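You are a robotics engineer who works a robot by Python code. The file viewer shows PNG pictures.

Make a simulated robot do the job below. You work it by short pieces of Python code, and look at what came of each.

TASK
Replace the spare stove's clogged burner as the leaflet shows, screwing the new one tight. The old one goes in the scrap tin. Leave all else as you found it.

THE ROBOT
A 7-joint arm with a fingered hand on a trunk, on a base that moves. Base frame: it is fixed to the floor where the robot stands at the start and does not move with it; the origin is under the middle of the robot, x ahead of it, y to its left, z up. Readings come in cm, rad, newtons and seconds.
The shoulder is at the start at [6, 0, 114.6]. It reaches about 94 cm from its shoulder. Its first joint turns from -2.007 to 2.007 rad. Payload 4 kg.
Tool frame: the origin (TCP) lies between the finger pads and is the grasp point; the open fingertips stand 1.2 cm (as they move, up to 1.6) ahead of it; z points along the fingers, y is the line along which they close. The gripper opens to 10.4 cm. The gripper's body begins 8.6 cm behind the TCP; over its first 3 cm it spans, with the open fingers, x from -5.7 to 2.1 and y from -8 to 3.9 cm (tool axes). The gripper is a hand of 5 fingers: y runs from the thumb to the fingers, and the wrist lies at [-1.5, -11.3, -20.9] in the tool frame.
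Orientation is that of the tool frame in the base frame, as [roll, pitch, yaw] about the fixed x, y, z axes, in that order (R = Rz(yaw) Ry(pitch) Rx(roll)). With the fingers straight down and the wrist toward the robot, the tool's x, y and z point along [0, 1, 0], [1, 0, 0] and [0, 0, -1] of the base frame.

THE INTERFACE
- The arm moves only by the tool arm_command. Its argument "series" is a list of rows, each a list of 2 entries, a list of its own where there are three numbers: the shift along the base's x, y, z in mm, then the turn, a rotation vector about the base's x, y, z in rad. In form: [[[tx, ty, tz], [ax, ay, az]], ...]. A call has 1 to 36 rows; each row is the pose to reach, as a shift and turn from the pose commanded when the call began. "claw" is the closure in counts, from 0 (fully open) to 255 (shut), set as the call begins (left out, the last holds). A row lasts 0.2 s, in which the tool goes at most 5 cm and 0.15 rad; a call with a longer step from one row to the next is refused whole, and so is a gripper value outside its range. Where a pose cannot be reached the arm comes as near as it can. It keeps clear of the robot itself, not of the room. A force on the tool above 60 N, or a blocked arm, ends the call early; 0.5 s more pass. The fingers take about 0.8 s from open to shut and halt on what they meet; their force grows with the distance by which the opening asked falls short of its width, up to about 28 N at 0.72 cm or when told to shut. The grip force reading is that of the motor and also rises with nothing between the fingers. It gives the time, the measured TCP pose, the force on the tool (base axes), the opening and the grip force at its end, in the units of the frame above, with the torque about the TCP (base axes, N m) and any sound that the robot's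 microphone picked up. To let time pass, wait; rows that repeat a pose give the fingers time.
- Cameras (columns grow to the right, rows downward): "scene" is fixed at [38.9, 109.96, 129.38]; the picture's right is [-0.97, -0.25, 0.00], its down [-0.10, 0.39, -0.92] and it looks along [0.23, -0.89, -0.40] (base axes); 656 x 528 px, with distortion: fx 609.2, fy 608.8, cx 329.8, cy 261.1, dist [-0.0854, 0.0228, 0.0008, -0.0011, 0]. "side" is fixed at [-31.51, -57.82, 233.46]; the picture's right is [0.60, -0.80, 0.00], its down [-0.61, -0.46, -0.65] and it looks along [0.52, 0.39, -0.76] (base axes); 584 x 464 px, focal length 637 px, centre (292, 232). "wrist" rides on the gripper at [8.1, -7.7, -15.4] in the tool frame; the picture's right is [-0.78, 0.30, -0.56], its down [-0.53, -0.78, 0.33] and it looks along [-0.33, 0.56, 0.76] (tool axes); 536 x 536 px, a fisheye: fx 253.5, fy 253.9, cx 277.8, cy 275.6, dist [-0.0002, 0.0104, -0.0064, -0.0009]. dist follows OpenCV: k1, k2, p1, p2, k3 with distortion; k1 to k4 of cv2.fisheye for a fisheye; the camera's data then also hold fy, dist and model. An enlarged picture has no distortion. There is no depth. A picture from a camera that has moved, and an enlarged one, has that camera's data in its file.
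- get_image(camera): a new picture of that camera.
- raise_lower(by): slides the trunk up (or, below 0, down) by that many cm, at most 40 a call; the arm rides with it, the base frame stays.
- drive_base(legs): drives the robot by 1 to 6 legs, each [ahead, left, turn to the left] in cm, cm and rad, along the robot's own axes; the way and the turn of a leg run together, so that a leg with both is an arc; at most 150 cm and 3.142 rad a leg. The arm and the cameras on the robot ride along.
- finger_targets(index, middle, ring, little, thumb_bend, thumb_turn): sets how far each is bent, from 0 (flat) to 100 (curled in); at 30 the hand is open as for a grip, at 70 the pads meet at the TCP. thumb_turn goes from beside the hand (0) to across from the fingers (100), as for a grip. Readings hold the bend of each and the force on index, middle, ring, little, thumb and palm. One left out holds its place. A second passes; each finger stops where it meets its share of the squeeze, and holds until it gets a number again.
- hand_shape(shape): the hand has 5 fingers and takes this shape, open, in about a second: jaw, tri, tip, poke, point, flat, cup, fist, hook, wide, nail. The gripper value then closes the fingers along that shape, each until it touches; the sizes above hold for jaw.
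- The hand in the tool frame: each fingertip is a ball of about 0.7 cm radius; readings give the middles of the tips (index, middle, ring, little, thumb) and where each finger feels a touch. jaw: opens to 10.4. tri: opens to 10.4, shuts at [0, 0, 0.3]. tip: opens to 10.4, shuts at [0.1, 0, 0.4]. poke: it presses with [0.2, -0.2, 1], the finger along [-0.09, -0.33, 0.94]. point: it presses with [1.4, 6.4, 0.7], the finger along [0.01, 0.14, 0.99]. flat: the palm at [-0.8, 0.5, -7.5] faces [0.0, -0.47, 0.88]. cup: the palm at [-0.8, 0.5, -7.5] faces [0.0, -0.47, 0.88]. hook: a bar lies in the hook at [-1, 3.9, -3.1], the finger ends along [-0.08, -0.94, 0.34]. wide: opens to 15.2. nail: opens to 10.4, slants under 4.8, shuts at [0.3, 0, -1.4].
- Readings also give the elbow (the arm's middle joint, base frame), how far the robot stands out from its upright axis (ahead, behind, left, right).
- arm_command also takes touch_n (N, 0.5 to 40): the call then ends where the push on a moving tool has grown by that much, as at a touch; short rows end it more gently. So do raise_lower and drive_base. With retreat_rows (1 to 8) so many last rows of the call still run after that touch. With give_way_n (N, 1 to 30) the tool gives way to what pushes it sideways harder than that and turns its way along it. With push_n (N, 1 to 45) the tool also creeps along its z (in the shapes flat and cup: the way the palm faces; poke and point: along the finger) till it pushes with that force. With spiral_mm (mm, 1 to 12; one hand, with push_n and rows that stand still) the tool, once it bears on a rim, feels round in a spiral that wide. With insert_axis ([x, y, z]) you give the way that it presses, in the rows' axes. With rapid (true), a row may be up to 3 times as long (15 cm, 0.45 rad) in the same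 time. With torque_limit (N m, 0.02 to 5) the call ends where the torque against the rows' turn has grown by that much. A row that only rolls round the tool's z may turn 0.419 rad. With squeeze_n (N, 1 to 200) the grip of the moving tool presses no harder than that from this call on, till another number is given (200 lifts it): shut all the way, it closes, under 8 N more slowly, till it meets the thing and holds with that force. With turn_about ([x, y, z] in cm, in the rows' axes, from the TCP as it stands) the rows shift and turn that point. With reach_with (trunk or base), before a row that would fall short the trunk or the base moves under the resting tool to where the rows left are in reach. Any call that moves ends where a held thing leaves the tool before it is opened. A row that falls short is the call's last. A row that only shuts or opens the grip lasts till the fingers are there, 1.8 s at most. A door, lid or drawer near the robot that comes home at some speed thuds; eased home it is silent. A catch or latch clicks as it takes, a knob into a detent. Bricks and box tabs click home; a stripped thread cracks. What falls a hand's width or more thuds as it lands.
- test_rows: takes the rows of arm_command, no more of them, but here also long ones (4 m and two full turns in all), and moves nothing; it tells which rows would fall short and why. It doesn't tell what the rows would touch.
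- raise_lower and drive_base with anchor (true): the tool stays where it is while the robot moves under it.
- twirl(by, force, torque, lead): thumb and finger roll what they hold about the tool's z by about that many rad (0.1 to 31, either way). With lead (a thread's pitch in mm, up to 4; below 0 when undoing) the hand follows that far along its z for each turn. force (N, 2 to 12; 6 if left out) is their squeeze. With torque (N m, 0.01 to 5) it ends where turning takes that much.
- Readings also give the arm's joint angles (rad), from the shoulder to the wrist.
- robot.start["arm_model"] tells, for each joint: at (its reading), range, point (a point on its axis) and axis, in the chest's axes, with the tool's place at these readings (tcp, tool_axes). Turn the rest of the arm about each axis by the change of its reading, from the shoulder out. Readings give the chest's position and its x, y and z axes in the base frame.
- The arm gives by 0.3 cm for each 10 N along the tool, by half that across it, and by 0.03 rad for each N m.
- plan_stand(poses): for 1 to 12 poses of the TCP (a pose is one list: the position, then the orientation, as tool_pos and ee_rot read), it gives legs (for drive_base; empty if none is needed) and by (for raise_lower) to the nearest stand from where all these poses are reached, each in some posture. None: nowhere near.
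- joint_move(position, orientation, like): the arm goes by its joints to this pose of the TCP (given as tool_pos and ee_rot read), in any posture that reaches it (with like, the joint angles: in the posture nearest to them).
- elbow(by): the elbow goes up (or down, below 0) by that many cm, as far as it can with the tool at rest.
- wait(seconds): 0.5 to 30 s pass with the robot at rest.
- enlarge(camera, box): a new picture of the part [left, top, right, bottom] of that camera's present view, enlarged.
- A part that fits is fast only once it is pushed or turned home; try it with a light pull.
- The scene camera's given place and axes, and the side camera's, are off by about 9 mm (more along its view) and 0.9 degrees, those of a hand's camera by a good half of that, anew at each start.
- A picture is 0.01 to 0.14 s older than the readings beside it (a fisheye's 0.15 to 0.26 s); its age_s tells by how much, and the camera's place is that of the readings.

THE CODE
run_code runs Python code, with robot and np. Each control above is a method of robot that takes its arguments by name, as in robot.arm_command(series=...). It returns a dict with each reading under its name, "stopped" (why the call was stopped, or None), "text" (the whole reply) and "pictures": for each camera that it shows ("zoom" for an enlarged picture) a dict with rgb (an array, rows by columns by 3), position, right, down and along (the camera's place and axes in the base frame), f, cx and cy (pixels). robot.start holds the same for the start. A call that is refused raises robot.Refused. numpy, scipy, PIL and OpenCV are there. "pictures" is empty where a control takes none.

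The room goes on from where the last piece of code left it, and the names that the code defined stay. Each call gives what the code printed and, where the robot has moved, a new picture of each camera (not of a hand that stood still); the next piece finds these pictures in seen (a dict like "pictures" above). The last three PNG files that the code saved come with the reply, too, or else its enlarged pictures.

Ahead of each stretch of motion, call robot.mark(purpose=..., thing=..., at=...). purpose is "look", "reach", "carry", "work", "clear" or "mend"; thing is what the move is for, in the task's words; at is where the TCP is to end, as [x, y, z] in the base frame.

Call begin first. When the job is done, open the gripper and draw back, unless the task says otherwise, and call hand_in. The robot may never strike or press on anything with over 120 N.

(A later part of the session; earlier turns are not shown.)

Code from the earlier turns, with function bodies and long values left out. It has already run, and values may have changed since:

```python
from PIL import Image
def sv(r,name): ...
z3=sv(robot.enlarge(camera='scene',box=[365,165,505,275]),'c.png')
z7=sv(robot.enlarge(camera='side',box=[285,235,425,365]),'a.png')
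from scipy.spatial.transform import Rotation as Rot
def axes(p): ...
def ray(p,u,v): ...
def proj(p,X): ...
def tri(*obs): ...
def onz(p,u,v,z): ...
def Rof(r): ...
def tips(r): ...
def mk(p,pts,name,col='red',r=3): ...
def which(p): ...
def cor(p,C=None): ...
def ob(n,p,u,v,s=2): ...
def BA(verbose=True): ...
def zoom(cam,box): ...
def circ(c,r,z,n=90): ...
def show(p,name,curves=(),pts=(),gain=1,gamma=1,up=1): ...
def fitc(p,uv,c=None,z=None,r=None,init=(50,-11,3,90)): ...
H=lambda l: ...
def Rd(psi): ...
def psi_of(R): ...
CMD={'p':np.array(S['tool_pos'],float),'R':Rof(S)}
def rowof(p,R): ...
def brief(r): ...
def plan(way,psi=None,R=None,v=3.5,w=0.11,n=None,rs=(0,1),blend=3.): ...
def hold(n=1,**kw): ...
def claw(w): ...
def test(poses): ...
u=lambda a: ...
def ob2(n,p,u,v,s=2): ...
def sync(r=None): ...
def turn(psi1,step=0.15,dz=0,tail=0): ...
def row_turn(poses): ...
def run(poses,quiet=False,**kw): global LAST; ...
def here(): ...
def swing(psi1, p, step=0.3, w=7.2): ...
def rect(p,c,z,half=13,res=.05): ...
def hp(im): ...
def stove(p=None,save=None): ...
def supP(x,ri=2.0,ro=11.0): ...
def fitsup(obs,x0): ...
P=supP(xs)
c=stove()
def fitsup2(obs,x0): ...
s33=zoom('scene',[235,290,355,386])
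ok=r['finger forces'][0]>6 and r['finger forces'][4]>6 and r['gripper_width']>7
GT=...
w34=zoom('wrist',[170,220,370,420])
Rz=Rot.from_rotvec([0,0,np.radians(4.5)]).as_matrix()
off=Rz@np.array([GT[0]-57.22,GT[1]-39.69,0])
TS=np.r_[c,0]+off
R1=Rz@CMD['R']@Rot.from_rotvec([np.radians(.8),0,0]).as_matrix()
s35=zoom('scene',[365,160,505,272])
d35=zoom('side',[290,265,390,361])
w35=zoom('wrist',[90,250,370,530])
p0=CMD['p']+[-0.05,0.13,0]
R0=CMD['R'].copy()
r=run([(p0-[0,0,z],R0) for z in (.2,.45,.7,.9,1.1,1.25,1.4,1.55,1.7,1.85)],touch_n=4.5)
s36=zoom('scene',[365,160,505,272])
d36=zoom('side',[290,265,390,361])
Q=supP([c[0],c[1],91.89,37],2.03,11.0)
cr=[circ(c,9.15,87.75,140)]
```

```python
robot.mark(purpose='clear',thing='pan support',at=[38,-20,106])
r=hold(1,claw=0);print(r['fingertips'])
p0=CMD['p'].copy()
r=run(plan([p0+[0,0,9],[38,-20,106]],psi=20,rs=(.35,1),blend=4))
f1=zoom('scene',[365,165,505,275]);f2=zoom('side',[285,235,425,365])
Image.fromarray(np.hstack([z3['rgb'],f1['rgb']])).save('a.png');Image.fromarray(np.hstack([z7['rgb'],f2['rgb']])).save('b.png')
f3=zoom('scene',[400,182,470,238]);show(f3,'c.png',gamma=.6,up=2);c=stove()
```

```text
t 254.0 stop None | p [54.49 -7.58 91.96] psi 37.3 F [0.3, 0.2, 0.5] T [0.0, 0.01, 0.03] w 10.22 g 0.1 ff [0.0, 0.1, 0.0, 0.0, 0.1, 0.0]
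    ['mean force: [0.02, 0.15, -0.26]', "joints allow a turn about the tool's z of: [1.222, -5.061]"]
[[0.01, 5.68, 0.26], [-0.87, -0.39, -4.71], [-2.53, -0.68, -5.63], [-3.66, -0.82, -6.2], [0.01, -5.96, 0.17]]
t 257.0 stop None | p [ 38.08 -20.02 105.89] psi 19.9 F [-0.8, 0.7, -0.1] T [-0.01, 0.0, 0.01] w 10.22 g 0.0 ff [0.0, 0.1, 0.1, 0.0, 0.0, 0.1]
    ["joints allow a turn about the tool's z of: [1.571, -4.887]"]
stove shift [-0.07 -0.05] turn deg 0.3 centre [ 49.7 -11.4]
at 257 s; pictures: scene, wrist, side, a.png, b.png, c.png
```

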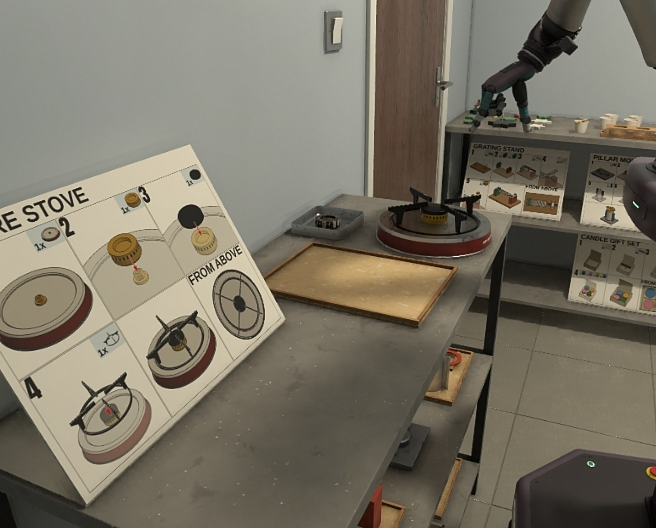

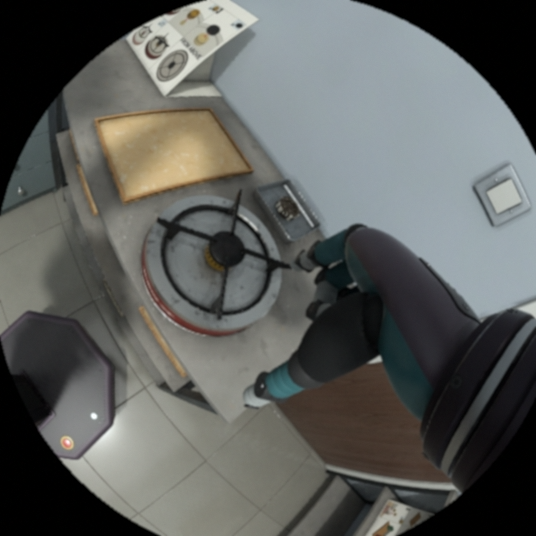

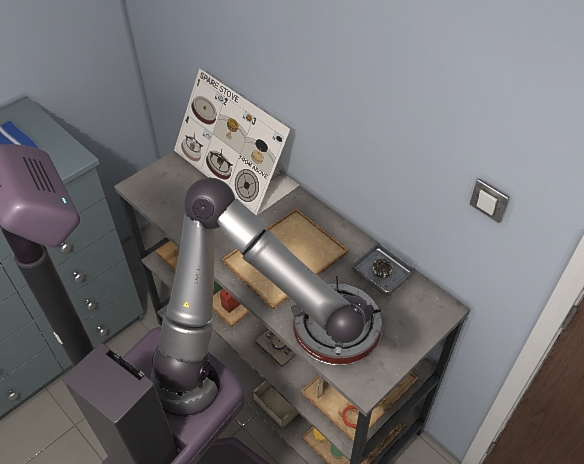

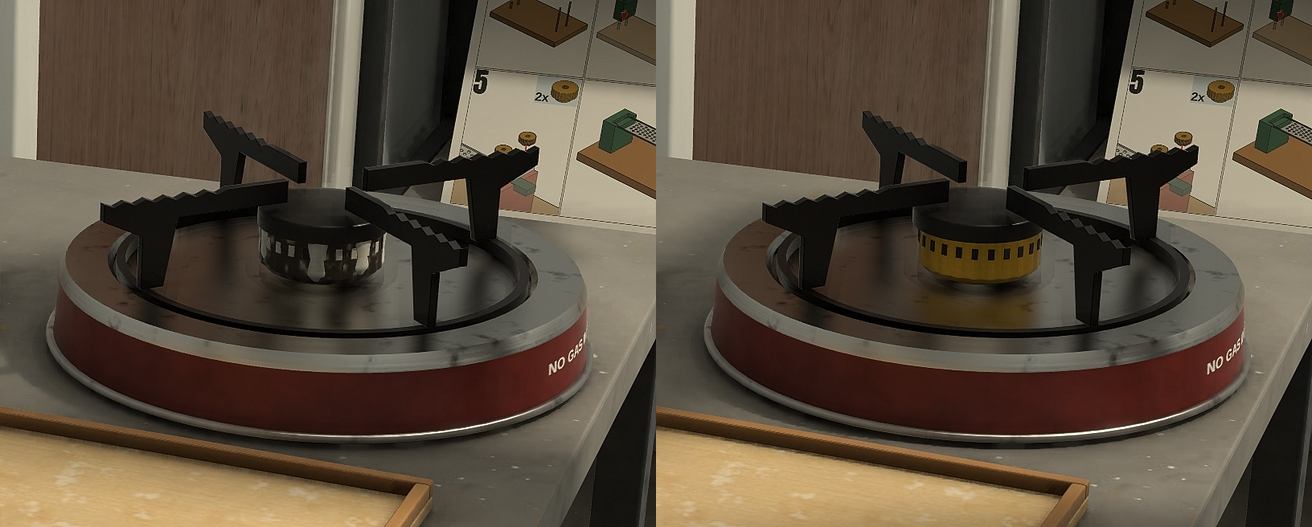

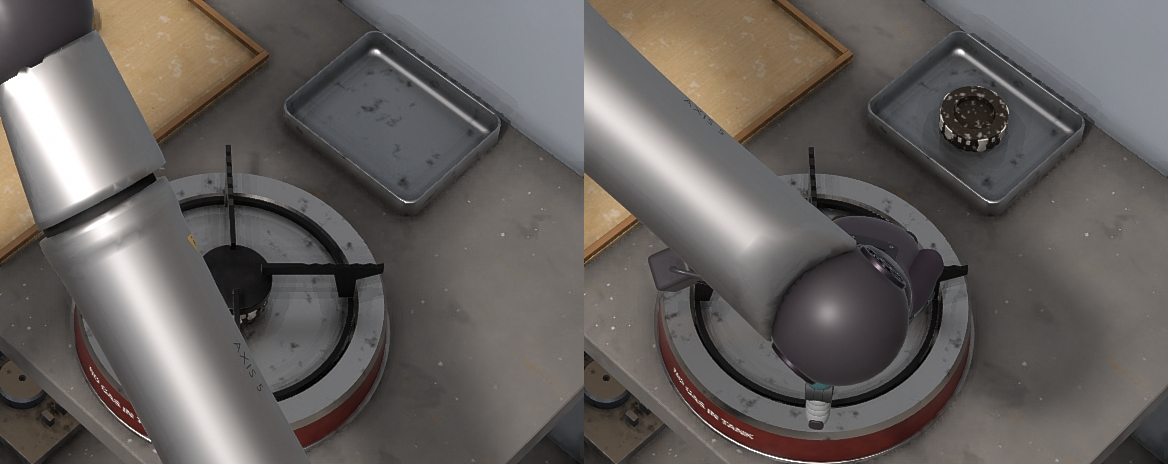

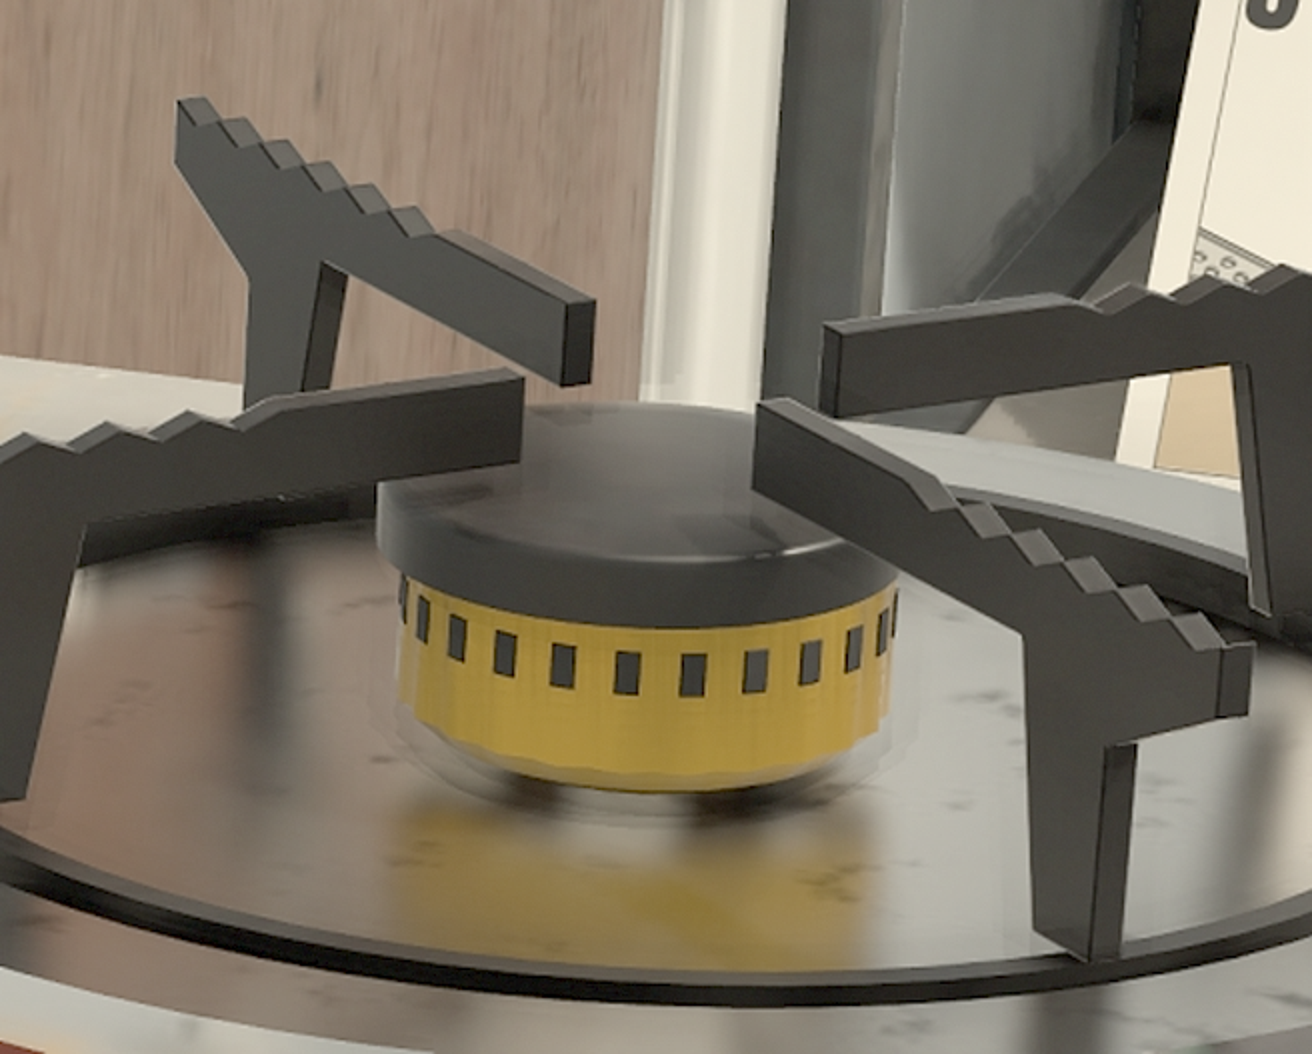

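Request:
hand_in()

```text
Handed in.
```

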